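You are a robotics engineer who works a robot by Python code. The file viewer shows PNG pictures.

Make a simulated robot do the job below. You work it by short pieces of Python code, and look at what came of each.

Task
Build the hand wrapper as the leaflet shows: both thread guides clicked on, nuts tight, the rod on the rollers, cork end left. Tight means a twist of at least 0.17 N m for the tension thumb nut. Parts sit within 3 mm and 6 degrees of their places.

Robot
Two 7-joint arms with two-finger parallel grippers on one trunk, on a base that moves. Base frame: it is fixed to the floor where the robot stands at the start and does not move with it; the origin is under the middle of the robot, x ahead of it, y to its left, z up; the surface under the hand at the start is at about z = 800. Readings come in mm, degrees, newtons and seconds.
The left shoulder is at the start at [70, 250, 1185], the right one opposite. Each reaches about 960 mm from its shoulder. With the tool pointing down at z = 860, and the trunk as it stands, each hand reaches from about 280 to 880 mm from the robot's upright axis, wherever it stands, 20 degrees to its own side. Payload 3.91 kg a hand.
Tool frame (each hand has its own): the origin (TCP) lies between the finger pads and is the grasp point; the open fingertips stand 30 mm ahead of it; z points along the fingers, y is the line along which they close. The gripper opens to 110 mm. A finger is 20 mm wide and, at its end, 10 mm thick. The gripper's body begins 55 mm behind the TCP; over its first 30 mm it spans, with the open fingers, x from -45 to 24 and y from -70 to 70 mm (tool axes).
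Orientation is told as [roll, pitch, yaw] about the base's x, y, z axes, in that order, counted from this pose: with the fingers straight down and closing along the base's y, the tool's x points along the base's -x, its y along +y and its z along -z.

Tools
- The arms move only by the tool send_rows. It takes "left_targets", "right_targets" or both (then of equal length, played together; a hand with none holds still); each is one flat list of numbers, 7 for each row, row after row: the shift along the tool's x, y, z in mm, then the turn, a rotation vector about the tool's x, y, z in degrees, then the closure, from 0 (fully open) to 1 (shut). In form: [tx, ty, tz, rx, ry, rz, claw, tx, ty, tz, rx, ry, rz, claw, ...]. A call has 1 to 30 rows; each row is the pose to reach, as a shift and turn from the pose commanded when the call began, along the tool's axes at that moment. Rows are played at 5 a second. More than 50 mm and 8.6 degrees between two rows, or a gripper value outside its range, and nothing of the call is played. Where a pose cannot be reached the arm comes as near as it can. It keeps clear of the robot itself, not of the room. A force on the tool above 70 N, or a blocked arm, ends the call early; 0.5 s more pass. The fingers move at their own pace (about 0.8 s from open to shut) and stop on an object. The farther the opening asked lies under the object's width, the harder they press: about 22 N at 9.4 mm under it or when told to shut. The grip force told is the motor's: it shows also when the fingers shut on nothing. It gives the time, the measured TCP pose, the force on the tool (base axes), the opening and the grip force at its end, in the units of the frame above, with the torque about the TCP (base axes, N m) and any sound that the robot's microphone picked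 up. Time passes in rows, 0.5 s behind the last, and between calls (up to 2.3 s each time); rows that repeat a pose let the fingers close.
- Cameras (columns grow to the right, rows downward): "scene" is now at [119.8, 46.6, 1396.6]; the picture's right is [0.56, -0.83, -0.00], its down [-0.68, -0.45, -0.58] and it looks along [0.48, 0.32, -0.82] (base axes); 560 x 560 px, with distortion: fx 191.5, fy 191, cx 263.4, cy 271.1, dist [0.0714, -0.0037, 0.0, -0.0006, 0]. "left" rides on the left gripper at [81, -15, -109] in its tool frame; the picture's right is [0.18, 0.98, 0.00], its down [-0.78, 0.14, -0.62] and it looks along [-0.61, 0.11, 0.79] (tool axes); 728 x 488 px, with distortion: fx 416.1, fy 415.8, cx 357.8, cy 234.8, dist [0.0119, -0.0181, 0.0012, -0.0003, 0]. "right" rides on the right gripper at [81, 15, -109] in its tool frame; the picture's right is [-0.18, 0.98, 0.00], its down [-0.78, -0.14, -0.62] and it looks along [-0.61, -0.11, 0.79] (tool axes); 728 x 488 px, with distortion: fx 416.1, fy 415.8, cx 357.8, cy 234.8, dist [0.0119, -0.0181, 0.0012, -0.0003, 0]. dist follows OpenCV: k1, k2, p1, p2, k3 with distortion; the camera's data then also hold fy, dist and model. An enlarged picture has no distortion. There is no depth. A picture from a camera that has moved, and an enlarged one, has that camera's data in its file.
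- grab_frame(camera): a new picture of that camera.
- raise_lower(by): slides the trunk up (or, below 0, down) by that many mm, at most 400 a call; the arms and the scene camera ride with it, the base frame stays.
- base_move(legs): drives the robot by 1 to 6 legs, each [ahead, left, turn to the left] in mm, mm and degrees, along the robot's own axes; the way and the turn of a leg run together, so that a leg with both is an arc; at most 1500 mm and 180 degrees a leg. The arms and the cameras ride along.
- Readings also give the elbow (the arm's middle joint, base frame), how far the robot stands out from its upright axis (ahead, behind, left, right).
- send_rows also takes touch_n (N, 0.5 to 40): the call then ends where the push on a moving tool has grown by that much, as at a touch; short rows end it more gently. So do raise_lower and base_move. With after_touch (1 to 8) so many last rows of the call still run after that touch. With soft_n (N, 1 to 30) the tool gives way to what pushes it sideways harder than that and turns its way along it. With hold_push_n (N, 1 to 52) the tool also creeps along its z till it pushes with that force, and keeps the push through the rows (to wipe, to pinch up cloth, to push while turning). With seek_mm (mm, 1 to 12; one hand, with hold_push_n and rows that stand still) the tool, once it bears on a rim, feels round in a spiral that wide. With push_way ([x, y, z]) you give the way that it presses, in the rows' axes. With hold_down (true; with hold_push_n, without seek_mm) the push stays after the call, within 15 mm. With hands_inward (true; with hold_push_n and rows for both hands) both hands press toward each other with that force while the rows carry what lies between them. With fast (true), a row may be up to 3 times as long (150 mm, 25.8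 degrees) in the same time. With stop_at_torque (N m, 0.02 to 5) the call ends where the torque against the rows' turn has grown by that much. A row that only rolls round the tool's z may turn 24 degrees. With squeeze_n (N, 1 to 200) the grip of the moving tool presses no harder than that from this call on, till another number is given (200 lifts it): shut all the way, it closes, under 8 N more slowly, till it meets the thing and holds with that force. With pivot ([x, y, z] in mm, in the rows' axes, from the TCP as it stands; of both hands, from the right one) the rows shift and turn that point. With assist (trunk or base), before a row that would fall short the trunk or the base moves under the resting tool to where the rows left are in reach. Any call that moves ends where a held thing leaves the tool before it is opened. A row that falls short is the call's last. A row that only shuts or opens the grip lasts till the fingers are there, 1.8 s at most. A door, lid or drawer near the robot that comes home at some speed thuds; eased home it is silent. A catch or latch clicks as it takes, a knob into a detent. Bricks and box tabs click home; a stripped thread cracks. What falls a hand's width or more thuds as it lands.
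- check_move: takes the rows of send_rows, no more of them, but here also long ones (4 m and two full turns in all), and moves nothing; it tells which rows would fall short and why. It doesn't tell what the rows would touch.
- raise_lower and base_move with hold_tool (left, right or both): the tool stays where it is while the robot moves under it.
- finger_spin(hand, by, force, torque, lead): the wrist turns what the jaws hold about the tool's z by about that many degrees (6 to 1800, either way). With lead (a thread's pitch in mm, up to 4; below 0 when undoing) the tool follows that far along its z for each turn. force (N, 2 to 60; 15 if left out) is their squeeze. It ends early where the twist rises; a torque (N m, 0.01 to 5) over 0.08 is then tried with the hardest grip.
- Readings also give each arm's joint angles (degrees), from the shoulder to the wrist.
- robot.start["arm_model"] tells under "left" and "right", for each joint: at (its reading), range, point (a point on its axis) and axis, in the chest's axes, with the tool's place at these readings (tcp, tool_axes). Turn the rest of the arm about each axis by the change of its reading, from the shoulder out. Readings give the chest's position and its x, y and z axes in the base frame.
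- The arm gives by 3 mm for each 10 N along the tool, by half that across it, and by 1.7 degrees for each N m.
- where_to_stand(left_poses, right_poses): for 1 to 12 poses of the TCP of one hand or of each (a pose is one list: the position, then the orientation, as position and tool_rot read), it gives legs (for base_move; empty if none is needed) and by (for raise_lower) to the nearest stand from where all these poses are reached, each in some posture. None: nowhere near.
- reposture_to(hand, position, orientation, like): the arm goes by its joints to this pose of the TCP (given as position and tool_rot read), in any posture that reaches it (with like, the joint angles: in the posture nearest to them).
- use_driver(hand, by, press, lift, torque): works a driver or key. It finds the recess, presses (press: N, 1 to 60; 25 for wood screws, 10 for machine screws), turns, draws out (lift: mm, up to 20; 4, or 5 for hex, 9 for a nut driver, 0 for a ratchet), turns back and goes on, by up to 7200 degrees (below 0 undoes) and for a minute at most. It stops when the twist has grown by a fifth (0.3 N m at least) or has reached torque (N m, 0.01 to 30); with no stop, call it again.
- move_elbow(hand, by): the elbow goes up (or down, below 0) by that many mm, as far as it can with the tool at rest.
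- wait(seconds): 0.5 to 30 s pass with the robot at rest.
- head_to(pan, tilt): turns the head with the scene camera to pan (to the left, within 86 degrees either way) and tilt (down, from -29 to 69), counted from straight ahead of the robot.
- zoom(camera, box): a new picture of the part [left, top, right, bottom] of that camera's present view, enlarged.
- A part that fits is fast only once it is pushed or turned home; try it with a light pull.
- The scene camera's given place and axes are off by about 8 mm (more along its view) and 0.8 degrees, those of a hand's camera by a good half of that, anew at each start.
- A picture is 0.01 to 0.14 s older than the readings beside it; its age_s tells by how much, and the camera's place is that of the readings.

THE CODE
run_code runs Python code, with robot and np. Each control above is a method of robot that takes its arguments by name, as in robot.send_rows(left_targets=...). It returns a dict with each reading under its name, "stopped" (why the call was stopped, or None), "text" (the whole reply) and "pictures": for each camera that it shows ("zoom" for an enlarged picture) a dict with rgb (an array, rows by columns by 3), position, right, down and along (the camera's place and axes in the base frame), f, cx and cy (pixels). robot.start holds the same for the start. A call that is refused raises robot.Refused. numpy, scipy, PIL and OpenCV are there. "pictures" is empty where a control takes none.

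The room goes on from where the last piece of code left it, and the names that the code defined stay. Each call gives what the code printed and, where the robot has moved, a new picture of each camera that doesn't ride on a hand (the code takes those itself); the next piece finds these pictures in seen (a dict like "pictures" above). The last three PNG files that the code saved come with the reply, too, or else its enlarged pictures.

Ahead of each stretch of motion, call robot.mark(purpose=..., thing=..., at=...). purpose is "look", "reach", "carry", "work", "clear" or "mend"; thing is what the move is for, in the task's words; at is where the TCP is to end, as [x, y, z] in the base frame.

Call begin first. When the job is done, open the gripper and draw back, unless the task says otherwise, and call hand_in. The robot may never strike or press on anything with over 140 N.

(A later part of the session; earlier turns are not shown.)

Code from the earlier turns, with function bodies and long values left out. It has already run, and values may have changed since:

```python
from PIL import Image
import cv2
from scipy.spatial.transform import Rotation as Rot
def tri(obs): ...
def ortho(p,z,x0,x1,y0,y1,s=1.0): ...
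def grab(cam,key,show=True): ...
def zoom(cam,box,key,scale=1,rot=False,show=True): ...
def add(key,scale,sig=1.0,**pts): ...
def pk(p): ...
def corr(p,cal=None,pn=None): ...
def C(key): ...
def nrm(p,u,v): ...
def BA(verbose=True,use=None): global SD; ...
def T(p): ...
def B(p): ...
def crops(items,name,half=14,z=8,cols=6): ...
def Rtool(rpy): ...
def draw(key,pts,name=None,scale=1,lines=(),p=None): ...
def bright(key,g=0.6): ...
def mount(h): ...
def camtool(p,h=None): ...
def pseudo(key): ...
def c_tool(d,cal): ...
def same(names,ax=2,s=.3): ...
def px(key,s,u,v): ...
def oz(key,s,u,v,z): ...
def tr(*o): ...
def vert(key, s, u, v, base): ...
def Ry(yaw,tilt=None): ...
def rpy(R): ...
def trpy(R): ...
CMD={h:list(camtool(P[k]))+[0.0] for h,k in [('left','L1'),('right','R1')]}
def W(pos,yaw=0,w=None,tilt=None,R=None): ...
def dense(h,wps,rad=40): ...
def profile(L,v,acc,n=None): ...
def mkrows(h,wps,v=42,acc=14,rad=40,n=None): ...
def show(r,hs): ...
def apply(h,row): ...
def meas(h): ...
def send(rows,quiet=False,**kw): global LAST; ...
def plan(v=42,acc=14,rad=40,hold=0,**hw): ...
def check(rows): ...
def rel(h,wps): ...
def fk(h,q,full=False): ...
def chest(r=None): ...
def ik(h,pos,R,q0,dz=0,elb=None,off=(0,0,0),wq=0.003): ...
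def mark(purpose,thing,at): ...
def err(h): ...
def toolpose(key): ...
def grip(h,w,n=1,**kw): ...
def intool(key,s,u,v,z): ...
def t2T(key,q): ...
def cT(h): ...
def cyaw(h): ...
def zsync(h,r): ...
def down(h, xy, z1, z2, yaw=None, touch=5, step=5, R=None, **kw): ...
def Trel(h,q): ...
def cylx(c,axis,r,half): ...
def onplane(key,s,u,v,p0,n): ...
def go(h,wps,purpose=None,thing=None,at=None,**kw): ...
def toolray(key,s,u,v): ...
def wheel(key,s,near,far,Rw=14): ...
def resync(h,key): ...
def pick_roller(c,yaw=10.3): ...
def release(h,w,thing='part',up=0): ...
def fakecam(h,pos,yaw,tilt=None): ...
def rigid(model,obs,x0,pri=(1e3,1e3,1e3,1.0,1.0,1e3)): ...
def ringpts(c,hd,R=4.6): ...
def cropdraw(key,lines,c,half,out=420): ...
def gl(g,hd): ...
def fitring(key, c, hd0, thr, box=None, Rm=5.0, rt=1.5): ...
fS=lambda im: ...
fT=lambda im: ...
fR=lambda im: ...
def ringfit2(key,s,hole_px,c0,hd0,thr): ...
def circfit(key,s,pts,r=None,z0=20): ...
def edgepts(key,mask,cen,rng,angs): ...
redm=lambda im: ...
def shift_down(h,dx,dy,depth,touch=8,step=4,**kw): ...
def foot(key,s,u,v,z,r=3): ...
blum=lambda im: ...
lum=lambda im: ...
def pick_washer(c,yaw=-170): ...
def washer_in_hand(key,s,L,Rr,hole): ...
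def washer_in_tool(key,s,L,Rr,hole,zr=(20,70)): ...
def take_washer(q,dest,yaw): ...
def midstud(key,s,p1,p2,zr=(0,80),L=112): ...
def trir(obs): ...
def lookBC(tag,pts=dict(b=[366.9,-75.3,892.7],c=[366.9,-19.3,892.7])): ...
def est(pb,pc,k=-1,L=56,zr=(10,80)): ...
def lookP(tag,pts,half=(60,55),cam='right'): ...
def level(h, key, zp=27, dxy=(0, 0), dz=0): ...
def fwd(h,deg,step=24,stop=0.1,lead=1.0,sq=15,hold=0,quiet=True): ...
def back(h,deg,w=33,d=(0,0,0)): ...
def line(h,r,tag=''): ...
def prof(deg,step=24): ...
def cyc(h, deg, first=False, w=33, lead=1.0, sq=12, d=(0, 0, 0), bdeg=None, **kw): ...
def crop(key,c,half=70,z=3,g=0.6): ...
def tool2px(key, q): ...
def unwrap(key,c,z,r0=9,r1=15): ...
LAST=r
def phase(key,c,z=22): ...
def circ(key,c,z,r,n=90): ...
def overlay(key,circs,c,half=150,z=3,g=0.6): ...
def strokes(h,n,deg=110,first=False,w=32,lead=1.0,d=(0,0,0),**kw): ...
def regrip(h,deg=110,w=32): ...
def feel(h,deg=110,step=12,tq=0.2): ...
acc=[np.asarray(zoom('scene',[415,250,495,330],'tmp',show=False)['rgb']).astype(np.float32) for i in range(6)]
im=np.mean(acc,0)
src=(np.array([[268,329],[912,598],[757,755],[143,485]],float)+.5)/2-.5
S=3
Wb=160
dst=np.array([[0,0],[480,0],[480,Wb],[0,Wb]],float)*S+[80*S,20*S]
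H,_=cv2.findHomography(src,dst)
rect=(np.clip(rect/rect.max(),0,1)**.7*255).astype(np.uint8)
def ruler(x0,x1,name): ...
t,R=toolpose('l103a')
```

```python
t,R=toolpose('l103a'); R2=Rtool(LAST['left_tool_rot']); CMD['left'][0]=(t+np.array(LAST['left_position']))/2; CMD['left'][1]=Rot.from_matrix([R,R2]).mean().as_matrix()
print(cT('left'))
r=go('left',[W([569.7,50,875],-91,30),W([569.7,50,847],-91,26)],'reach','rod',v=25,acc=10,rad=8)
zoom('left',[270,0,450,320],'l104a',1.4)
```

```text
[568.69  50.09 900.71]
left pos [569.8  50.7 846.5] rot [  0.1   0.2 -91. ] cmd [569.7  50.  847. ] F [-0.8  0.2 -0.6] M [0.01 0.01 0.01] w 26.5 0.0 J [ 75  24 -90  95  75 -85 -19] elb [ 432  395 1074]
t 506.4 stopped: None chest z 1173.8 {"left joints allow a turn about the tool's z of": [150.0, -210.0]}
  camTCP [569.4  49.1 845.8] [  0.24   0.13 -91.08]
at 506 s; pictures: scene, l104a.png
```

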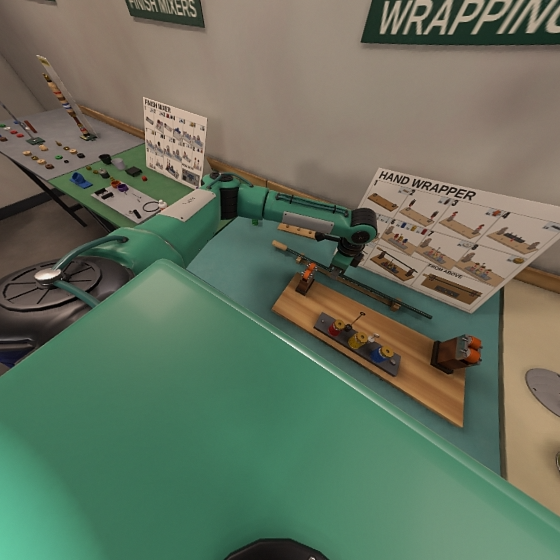

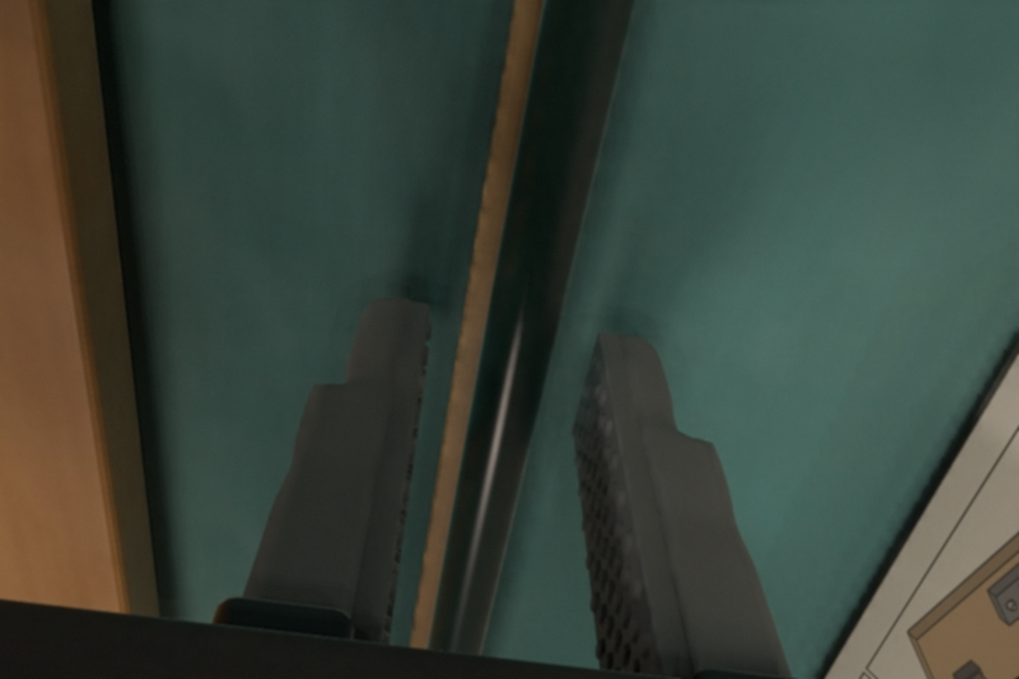

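```python
a=(intool('l104a',1.4,543,3,18.5)+intool('l104a',1.4,634,3,18.5))/2; b=(intool('l104a',1.4,428,648,18.5)+intool('l104a',1.4,482,652,18.5))/2; print(a,b)
t,R=toolpose('l104a'); CMD['left'][0]=(t+np.array(LAST['left_position']))/2
mark('reach','rod',cT('left'))
r=grip('left',0,squeeze_n=200)
assert 6<r['left_grip_width']<12
g=cT('left'); print(g)
# where the grip point belongs: tip 60 mm past the right rollers
vt=-324.9+(g[1]+230.8); ut=462.8+(vt+264.9)*(465.05-462.8)/379.6; print(ut,vt)
r=go('left',[W([g[0],g[1],g[2]+45],-91),W([g[0]-15,g[1]-15,975],-91),W([ut+5,vt+3,978],-90.4),W([ut,vt,960],-90.34)],'carry','rod',v=30,acc=9,rad=25)
zoom('right',[440,20,600,160],'r105a',1.2); zoom('scene',[270,225,350,305],'s105a',1.6); zoom('scene',[425,320,505,400],'s105b',1.6)
```

```text
[57.92 -0.14 18.5 ] [-57.59   0.15  18.5 ]
left pos [569.9  51.2 846.8] rot [  0.3  -0.2 -90.9] cmd [569.6  49.9 846.1] F [0.1 1.  0.5] M [0.1  0.   0.03] w 9.7 21.5 J [ 75  24 -90  95  75 -85 -19] elb [ 428  397 1073]
t 506.9 stopped: None chest z 1173.8 {"left joints allow a turn about the tool's z of": [150.0, -210.0]}
  camTCP [570.   49.  846.7] [  0.35  -0.08 -91.05]
[569.6   49.9  846.14]
464.1081755309668 -44.19625264223117
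left pos [463.6 -43.1 959.4] rot [  0.4  -0.4 -90.4] cmd [464.1 -44.2 960. ] F [-0.7 -0.5 -0.8] M [-0.04 -0.04 -0.01] w 9.7 22.8 J [ 83  14 -86 108  84 -94   3] elb [ 461  329 1123]
t 509.5 stopped: None chest z 1170.2 {"left joints allow a turn about the tool's z of": [170.0, -170.0]}
  camTCP [464.1 -44.5 959.7] [  0.41  -0.28 -90.4 ]
at 510 s; pictures: scene, r105a.png, s105a.png, s105b.png
```

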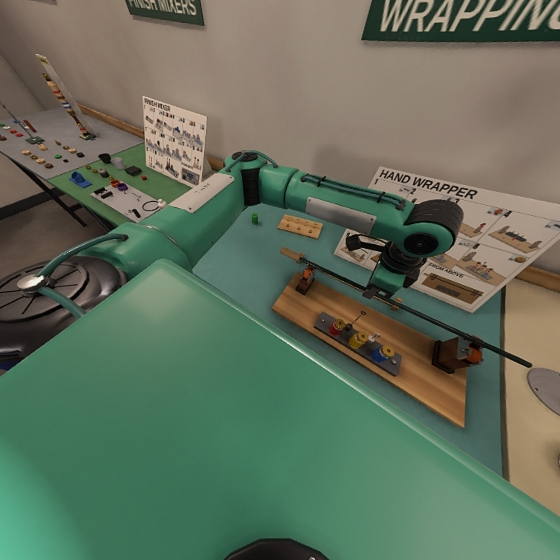

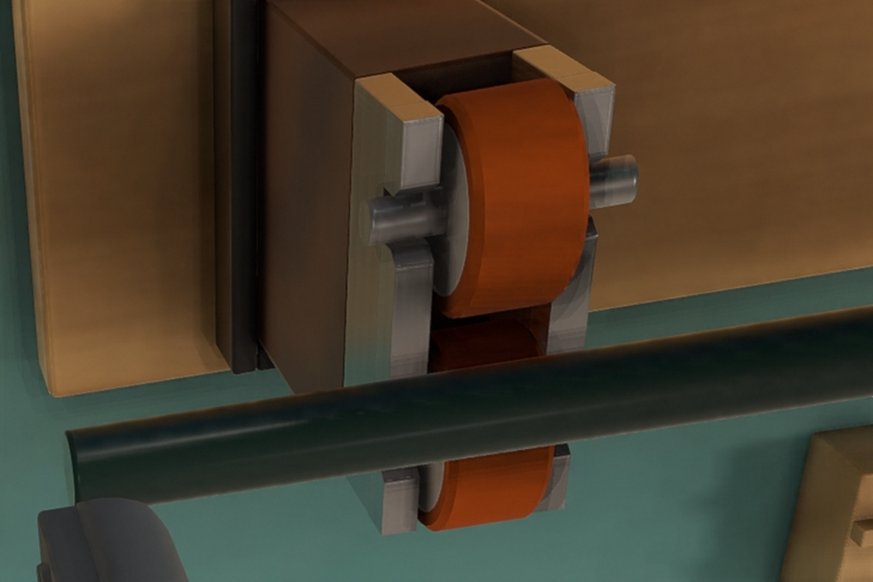

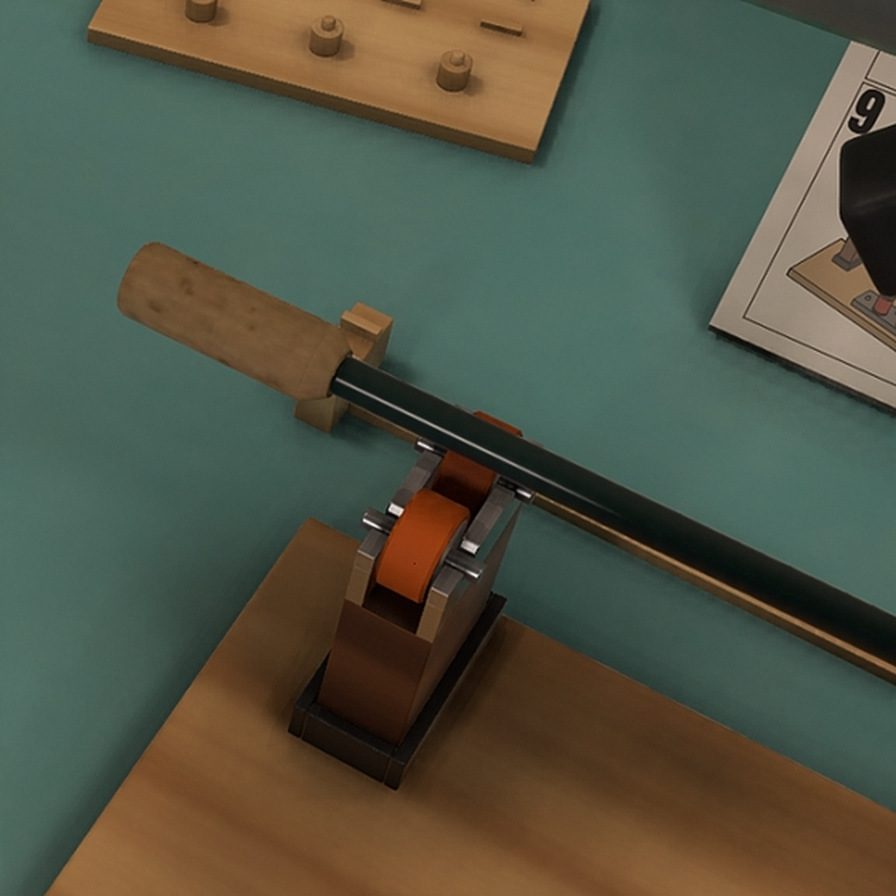

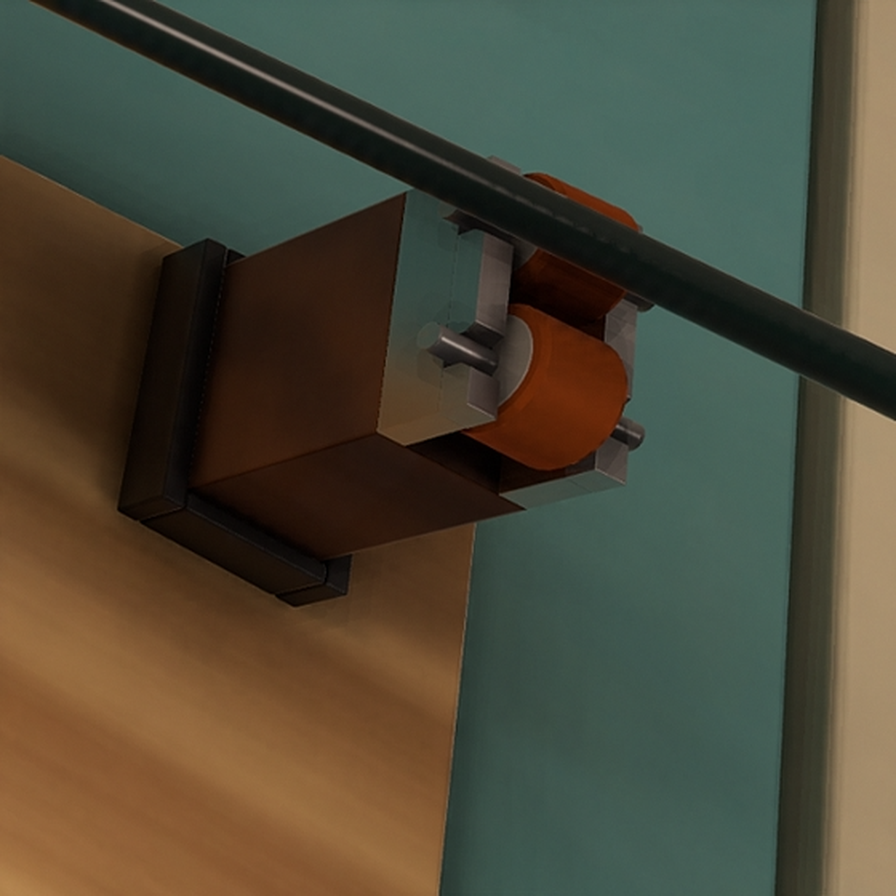

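```python
cs=[oz('r105a',1.2,u,v,915.2) for u,v in [(403,122),(616,84),(383,534),(566,508)]]; print(np.round(cs,1),np.round(np.mean(cs,0),2))
for z in (938,940,942,944):
    print(z,'tip',np.round(oz('r105a',1.2,73,471,z),1),'over rollers',np.round((oz('r105a',1.2,490,362,z)+oz('r105a',1.2,490,455,z))/2,1),'scene R',np.round(oz('s105b',1.6,575,228,z),1),'neck',np.round(oz('s105a',1.6,343,377,z),1),'end',np.round(oz('s105a',1.6,138,278,z),1))
print('scene left axle ends',[np.round(oz('s105a',1.6,u,v,911.2),1) for u,v in [(368,517),(480,572),(420,444),(529,496)]])
print('scene right prongs',[np.round(oz('s105b',1.6,u,v,915.2),1) for u,v in [(495,418),(627,484)]])
zoom('left',[270,0,450,320],'l105a',1.4)
```

```text
[[ 433.8 -276.9  915.2]
 [ 433.8 -250.8  915.2]
 [ 491.9 -276.8  915.2]
 [ 492.2 -250.7  915.2]] [ 462.93 -263.81  915.2 ]
938 tip [ 463.2 -323.8  938. ] over rollers [ 463.9 -271.1  938. ] scene R [ 465.8 -252.3  938. ] neck [466.8 151.1 938. ] end [467.2 213.7 938. ]
940 tip [ 462.3 -324.   940. ] over rollers [ 463.  -271.8  940. ] scene R [ 464.2 -250.9  940. ] neck [465.1 150.6 940. ] end [465.6 212.9 940. ]
942 tip [ 461.3 -324.2  942. ] over rollers [ 462.  -272.5  942. ] scene R [ 462.6 -249.6  942. ] neck [463.5 150.1 942. ] end [464.  212.1 942. ]
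944 tip [ 460.4 -324.4  944. ] over rollers [ 461.1 -273.2  944. ] scene R [ 461.  -248.3  944. ] neck [461.9 149.6 944. ] end [462.4 211.3 944. ]
scene left axle ends [array([449.3, 130.3, 911.2]), array([449.4,  98. , 911.2]), array([478.7, 129.6, 911.2]), array([478.9,  97.6, 911.2])]
scene right prongs [array([ 434.1, -257.1,  915.2]), array([ 434.2, -278.5,  915.2])]
at 510 s; pictures: l105a.png
```

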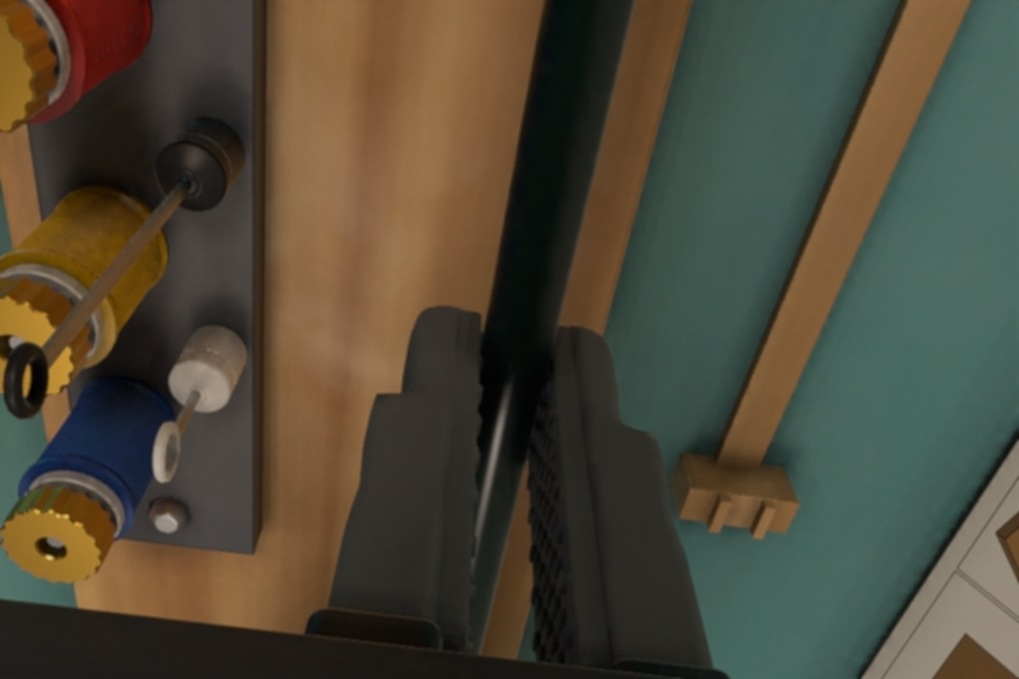

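```python
t,R=toolpose('l105a'); CMD['left'][0]=(t+np.array(LAST['left_position']))/2; g=cT('left')
mark('carry','rod',[g[0],g[1]+0.5,941.5])
zs=[3,7,11,14,16,17.5,19,20.5]
r=send({'left':np.array([[0.5*min(1,z/7),0,z,0,0,0,1.0] for z in zs])},touch_n=2.5)
if r['stopped']: zsync('left',r)
zoom('right',[440,10,600,150],'r106a',1.2); zoom('scene',[270,232,340,302],'s106a',1.6); zoom('scene',[440,320,535,400],'s106b',1.6)
```

```text
left pos [463.7 -43.9 941.9] rot [  0.1  -0.2 -90.2] cmd [463.8 -43.3 939.1] F [-0.4  0.4  0.3] M [-0.01  0.   -0.04] w 9.7 22.0 J [ 82  14 -87 108  82 -93   3] elb [ 460  328 1113]
t 511.6 stopped: stopped in row 8 (left hand): the force on the tool changed by as much as was asked; the commanded pose now lies on the row's line, as far along as the tool got chest z 1170.1 {"left joints allow a turn about the tool's z of": [170.0, -170.0], 'stopped in row 8 (left hand)': "the force on the tool changed by as much as was asked; the commanded pose now lies on the row's line, as far along as the tool got"}
  camTCP [465.3 -45.1 943.6] [  0.25  -0.31 -90.19]
at 512 s; pictures: scene, r106a.png, s106a.png, s106b.png
```

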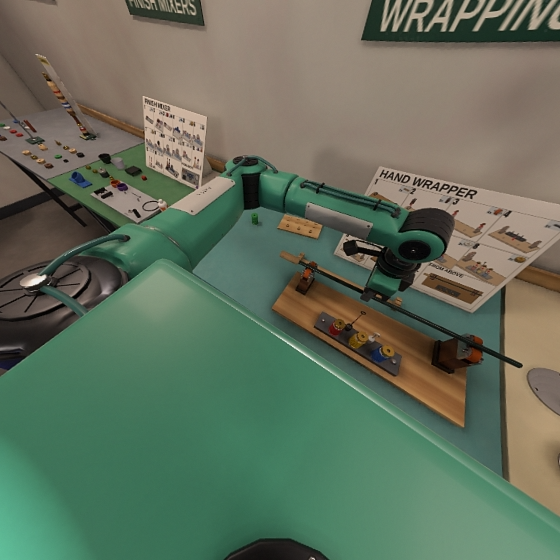

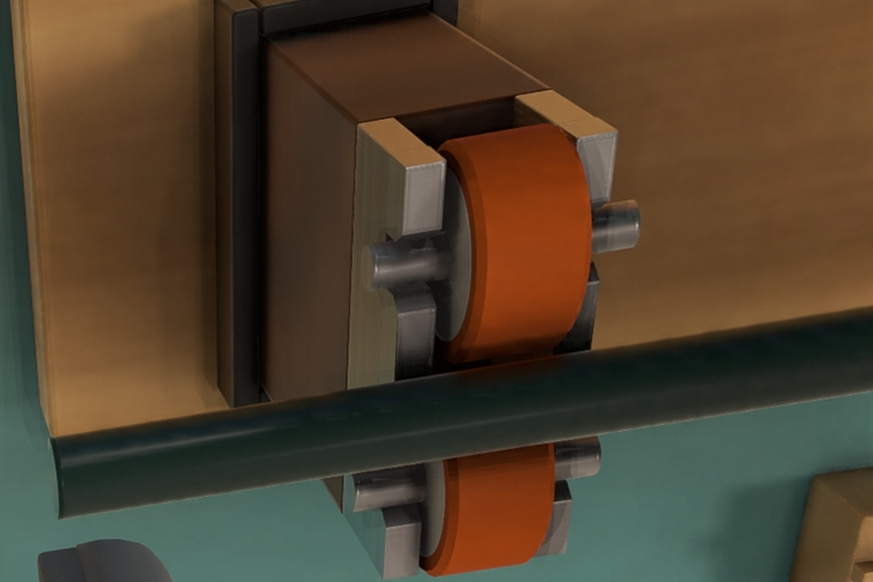

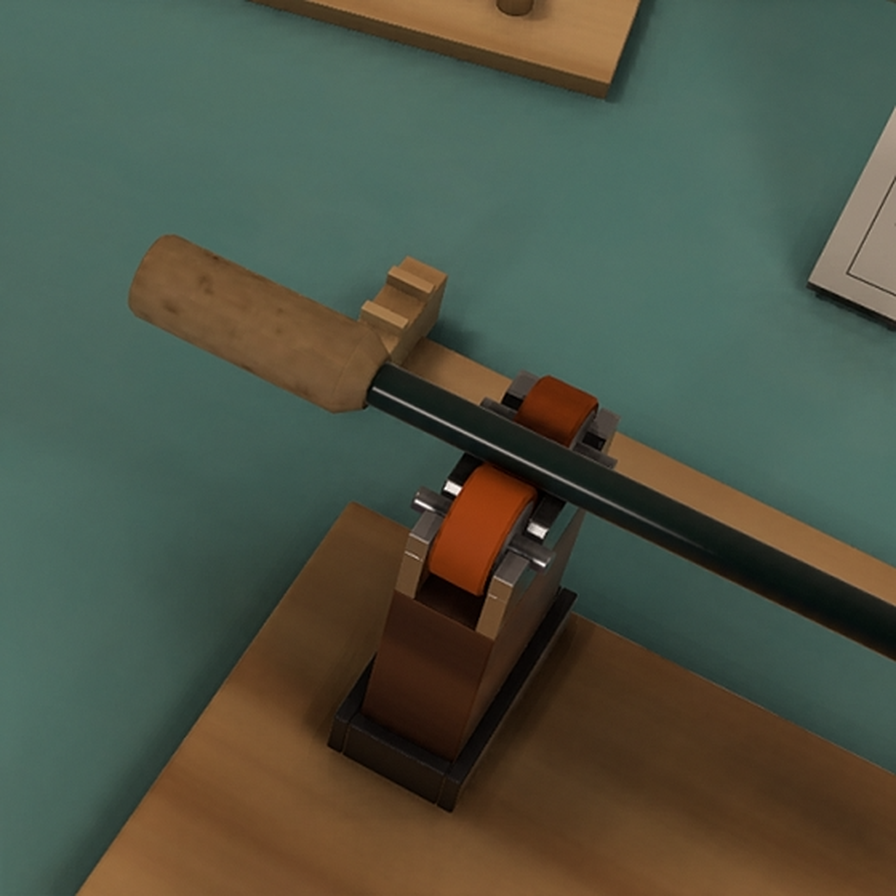

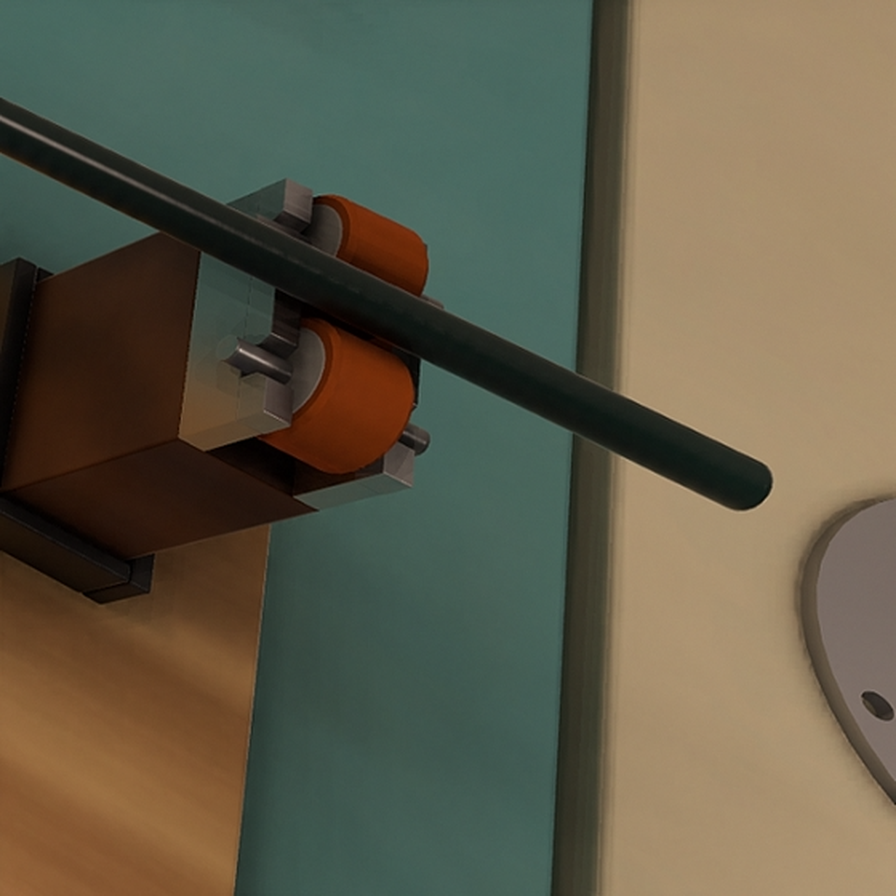

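```python
cs=[oz('r106a',1.2,u,v,915.2) for u,v in [(406,167),(618,130),(385,580),(567,553)]]; c=np.mean(cs,0); print(np.round(c,2))
for z in (922,923,924,925):
    tp=oz('r106a',1.2,55,479,z); print(z,'tip',np.round(tp,1),round(c[1]-tp[1],1),'neck',np.round(oz('s106a',1.6,381,385,z),1),'end',np.round(oz('s106a',1.6,152,273,z),1),'tip scene',np.round(oz('s106b',1.6,750,483,z),1))
print([np.round(oz('s106a',1.6,u,v,911.2),1) for u,v in [(418,497),(549,561)]])
```

```text
[ 463.38 -263.84  915.2 ]
922 tip [ 465.3 -324.5  922. ] 60.7 neck [466.5 151.  922. ] end [467.  213.6 922. ] tip scene [ 466.9 -328.3  922. ]
923 tip [ 464.8 -324.6  923. ] 60.8 neck [465.8 150.7 923. ] end [466.2 213.3 923. ] tip scene [ 466.2 -327.5  923. ]
924 tip [ 464.4 -324.7  924. ] 60.9 neck [465.  150.5 924. ] end [465.4 212.9 924. ] tip scene [ 465.4 -326.7  924. ]
925 tip [ 463.9 -324.8  925. ] 61.0 neck [464.2 150.2 925. ] end [464.6 212.5 925. ] tip scene [ 464.6 -325.9  925. ]
[array([450.1, 131.1, 911.2]), array([450.4,  97.9, 911.2])]
at 512 s; pictures: none, as the robot has not moved
```

```python
g=cT('left'); mark('carry','rod',[g[0],g[1]+1.2,g[2]-0.9])
r=send({'left':np.array([[1.2,0,0.1,0,0,0,1.0],[1.2,0,0.9,0,0,0,1.0]])})
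zoom('right',[440,10,600,150],'r107a',1.2,show=False)
release('left',40,'rod')
g=cT('left')
r=go('left',[W([g[0],g[1],1030],-90.3,50),W([450,200,1070],-70,70)],'clear','rod',v=38,rad=35)
zoom('right',[440,10,600,150],'r107b',1.2); zoom('scene',[270,232,340,302],'s107a',1.6); zoom('scene',[300,290,410,400],'s107b',1.8)
```

```text
left pos [463.3 -41.8 943.2] rot [  0.2  -0.3 -90.2] cmd [463.9 -42.1 941.9] F [-1.4 -0.2  0.9] M [-0.03  0.01  0.01] w 9.7 21.8 J [ 82  15 -87 108  82 -93   3] elb [ 461  331 1114]
t 512.4 stopped: None chest z 1170.2 {"left joints allow a turn about the tool's z of": [170.0, -170.0]}
  camTCP [464.2 -42.5 943.4] [  0.25  -0.26 -90.15]
left pos [ 448.3  201.  1069.1] rot [  0.4  -0.3 -69.9] cmd [ 450.  200. 1070.] F [ 0.4  0.3 -0.3] M [-0.04  0.01 -0.02] w 70.0 0.1 J [  89   50  -73  126   99 -104    7] elb [ 341  546 1170]
t 516.2 stopped: None chest z 1167.3 {"left joints allow a turn about the tool's z of": [180.0, -160.0]}
  camTCP [ 448.2  196.9 1070.8] [  0.33  -0.33 -69.91]
at 516 s; pictures: scene, r107b.png, s107a.png, s107b.png
```

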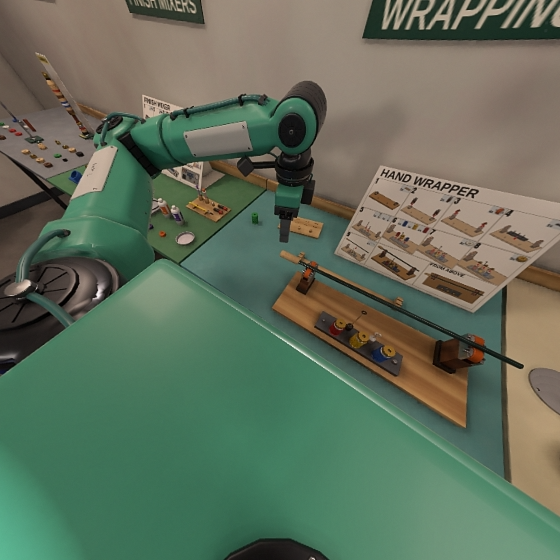

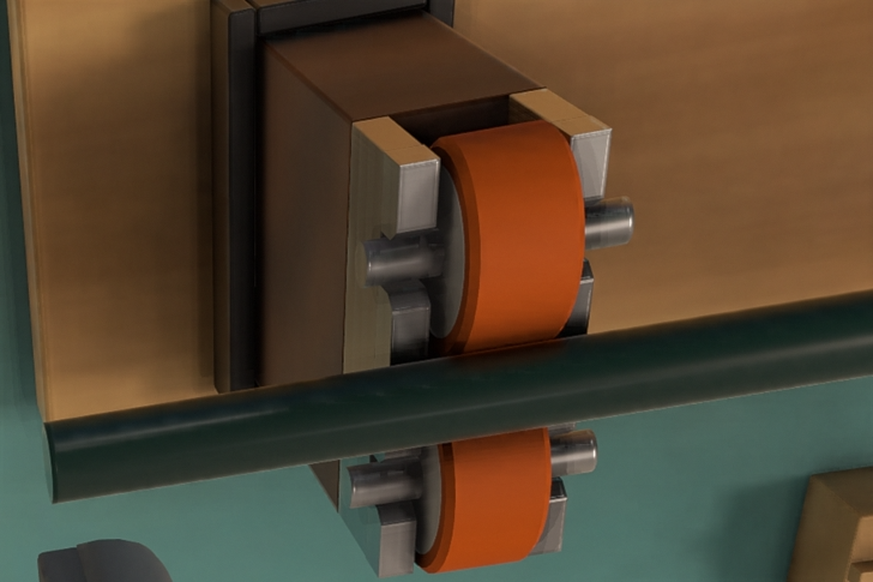

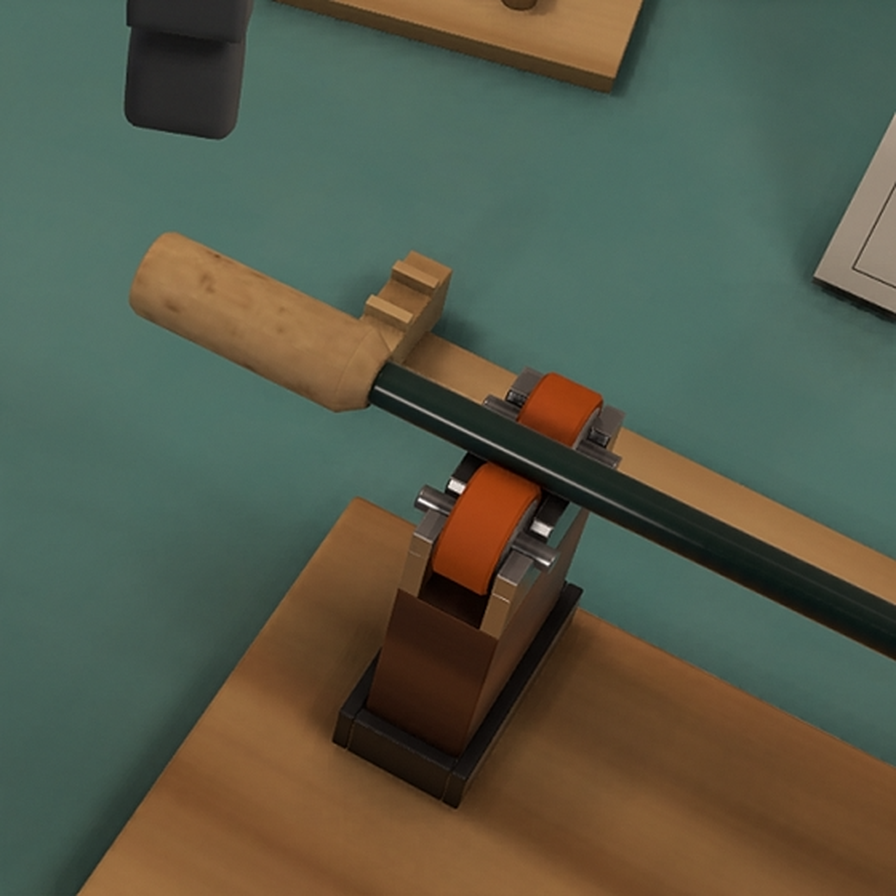

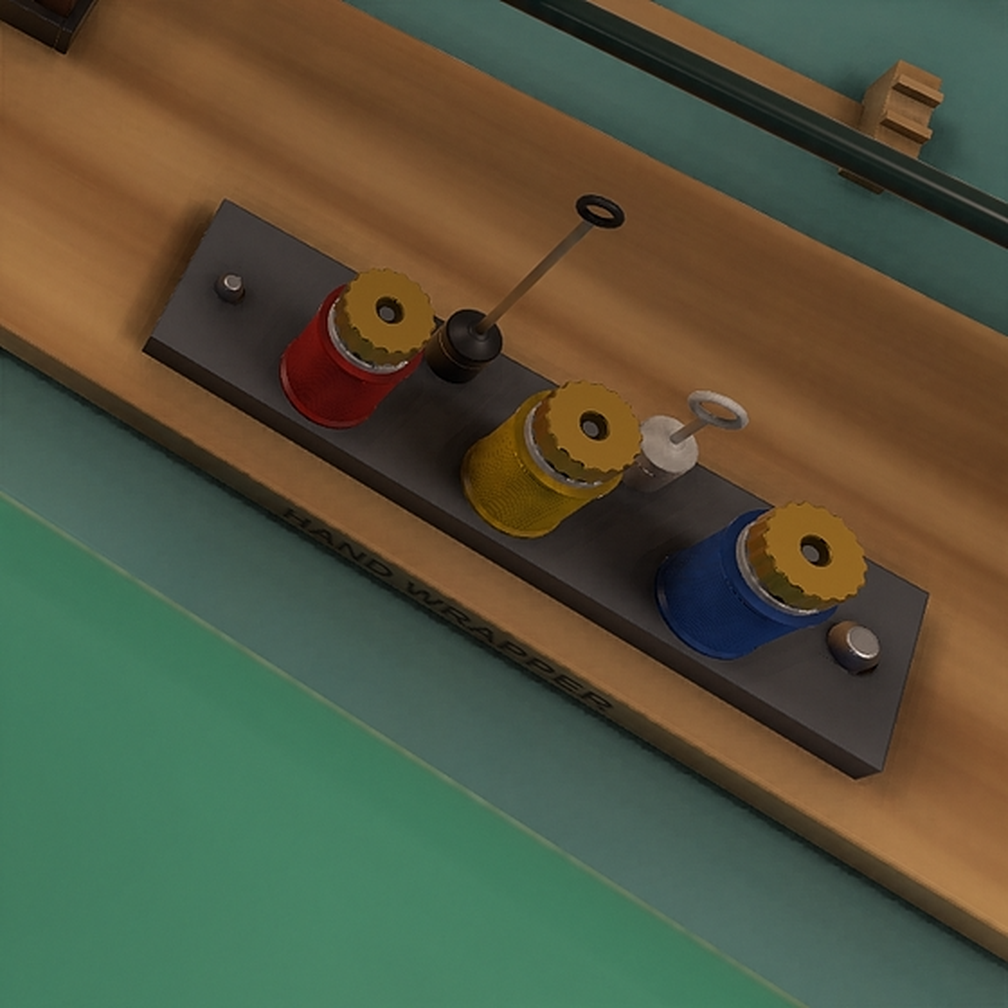

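```python
cs=[oz('r107b',1.2,u,v,915.2) for u,v in [(400,166),(612,128),(380,577),(563,550)]]; c=np.mean(cs,0)
tp=oz('r107b',1.2,49,463,922.8); print('right rollers',np.round(c,1),'tip',np.round(tp,1),'overhang',round(c[1]-tp[1],1))
l=np.mean([oz('s107a',1.6,u,v,911.2) for u,v in [(421,495),(552,560)]],0); print('left rollers v',l[1],'neck',oz('s107a',1.6,383,385,922.8)-l,'end',oz('s107a',1.6,153,271,922.8)-l)
print('nut tops',[np.round(oz('s107b',1.8,u,v,895.7),1) for u,v in [(389,310),(594,425),(816,550)]])
zoom('scene',[250,150,560,460],'s108a',2); zoom('scene',[355,232,435,300],'s108b',1.8); grab('left','l108')
```

```text
right rollers [ 461.6 -264.7  915.2] tip [ 461.2 -325.1  922.8] overhang 60.4
left rollers v 114.49127836813032 neck [15.01 36.07 11.6 ] end [15.81 98.74 11.6 ]
nut tops [array([366.4, -19.6, 895.7]), array([366.1, -75.6, 895.7]), array([ 365.7, -131.6,  895.7])]
at 516 s; pictures: s108a.png, s108b.png, l108.png
```

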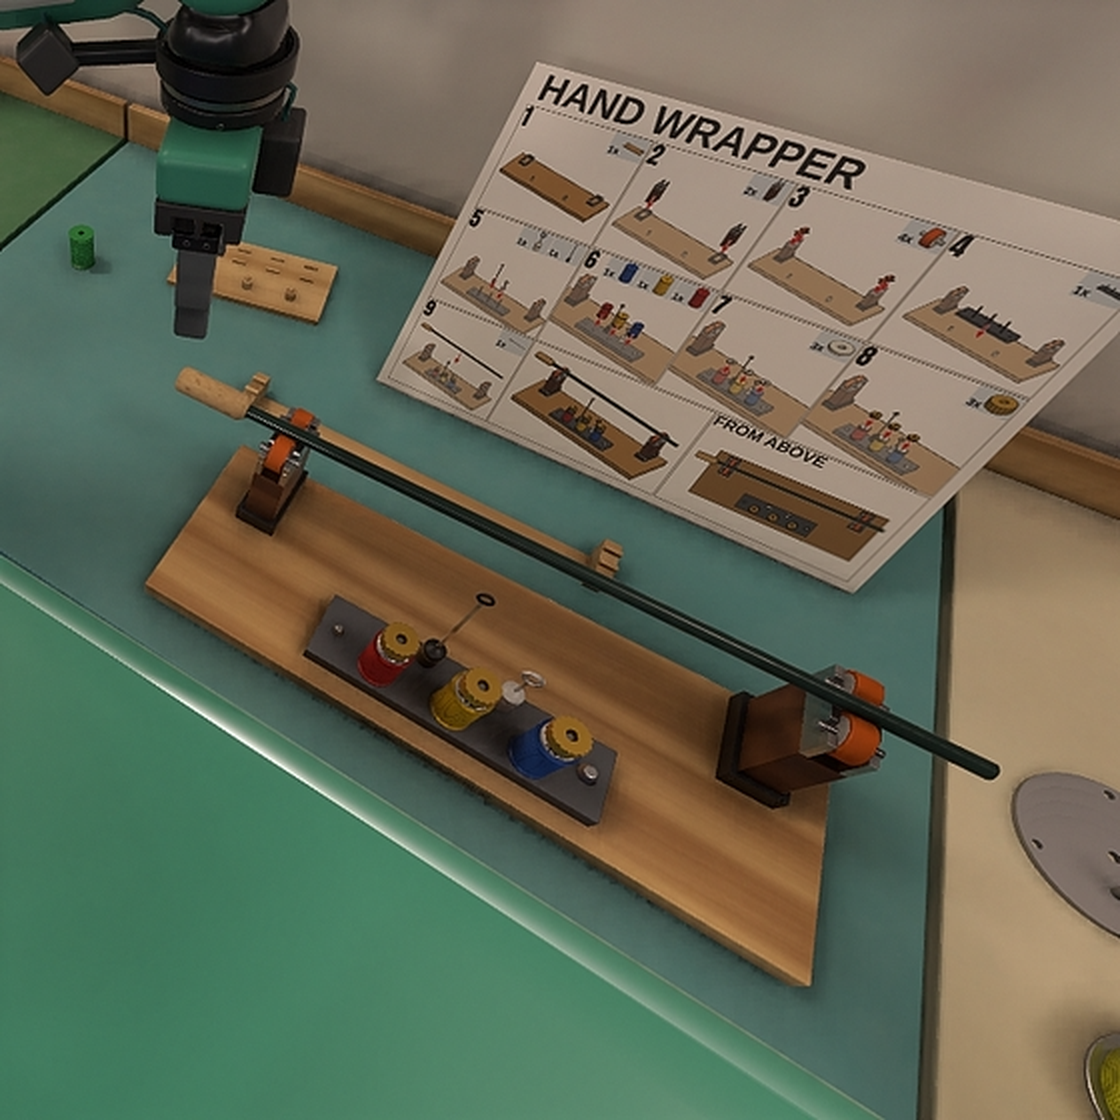

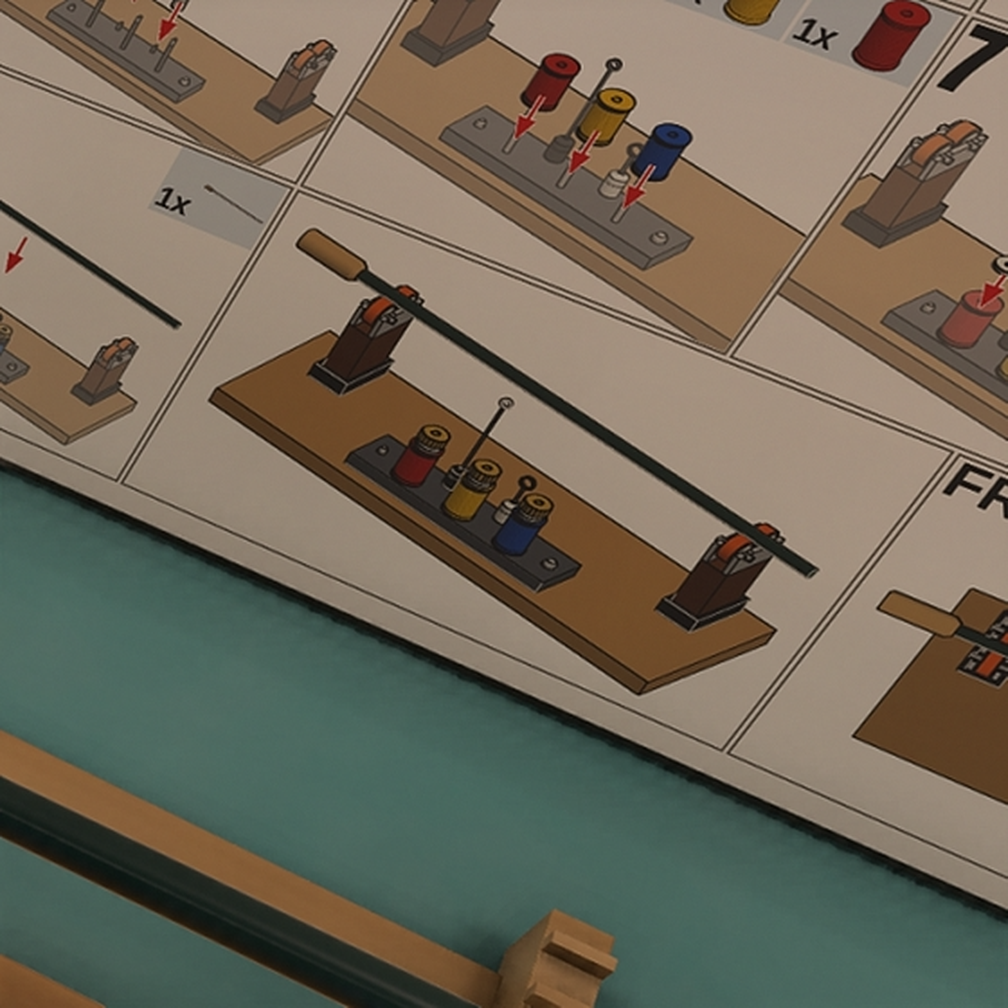

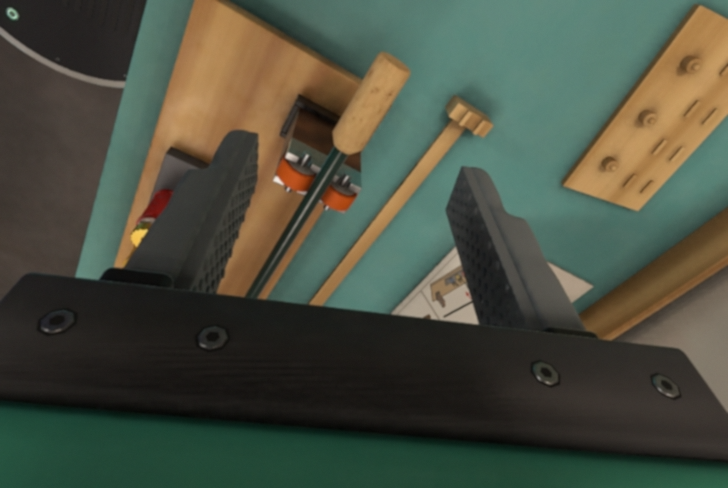

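Request:
hand_in()

```text
Handed in.
```

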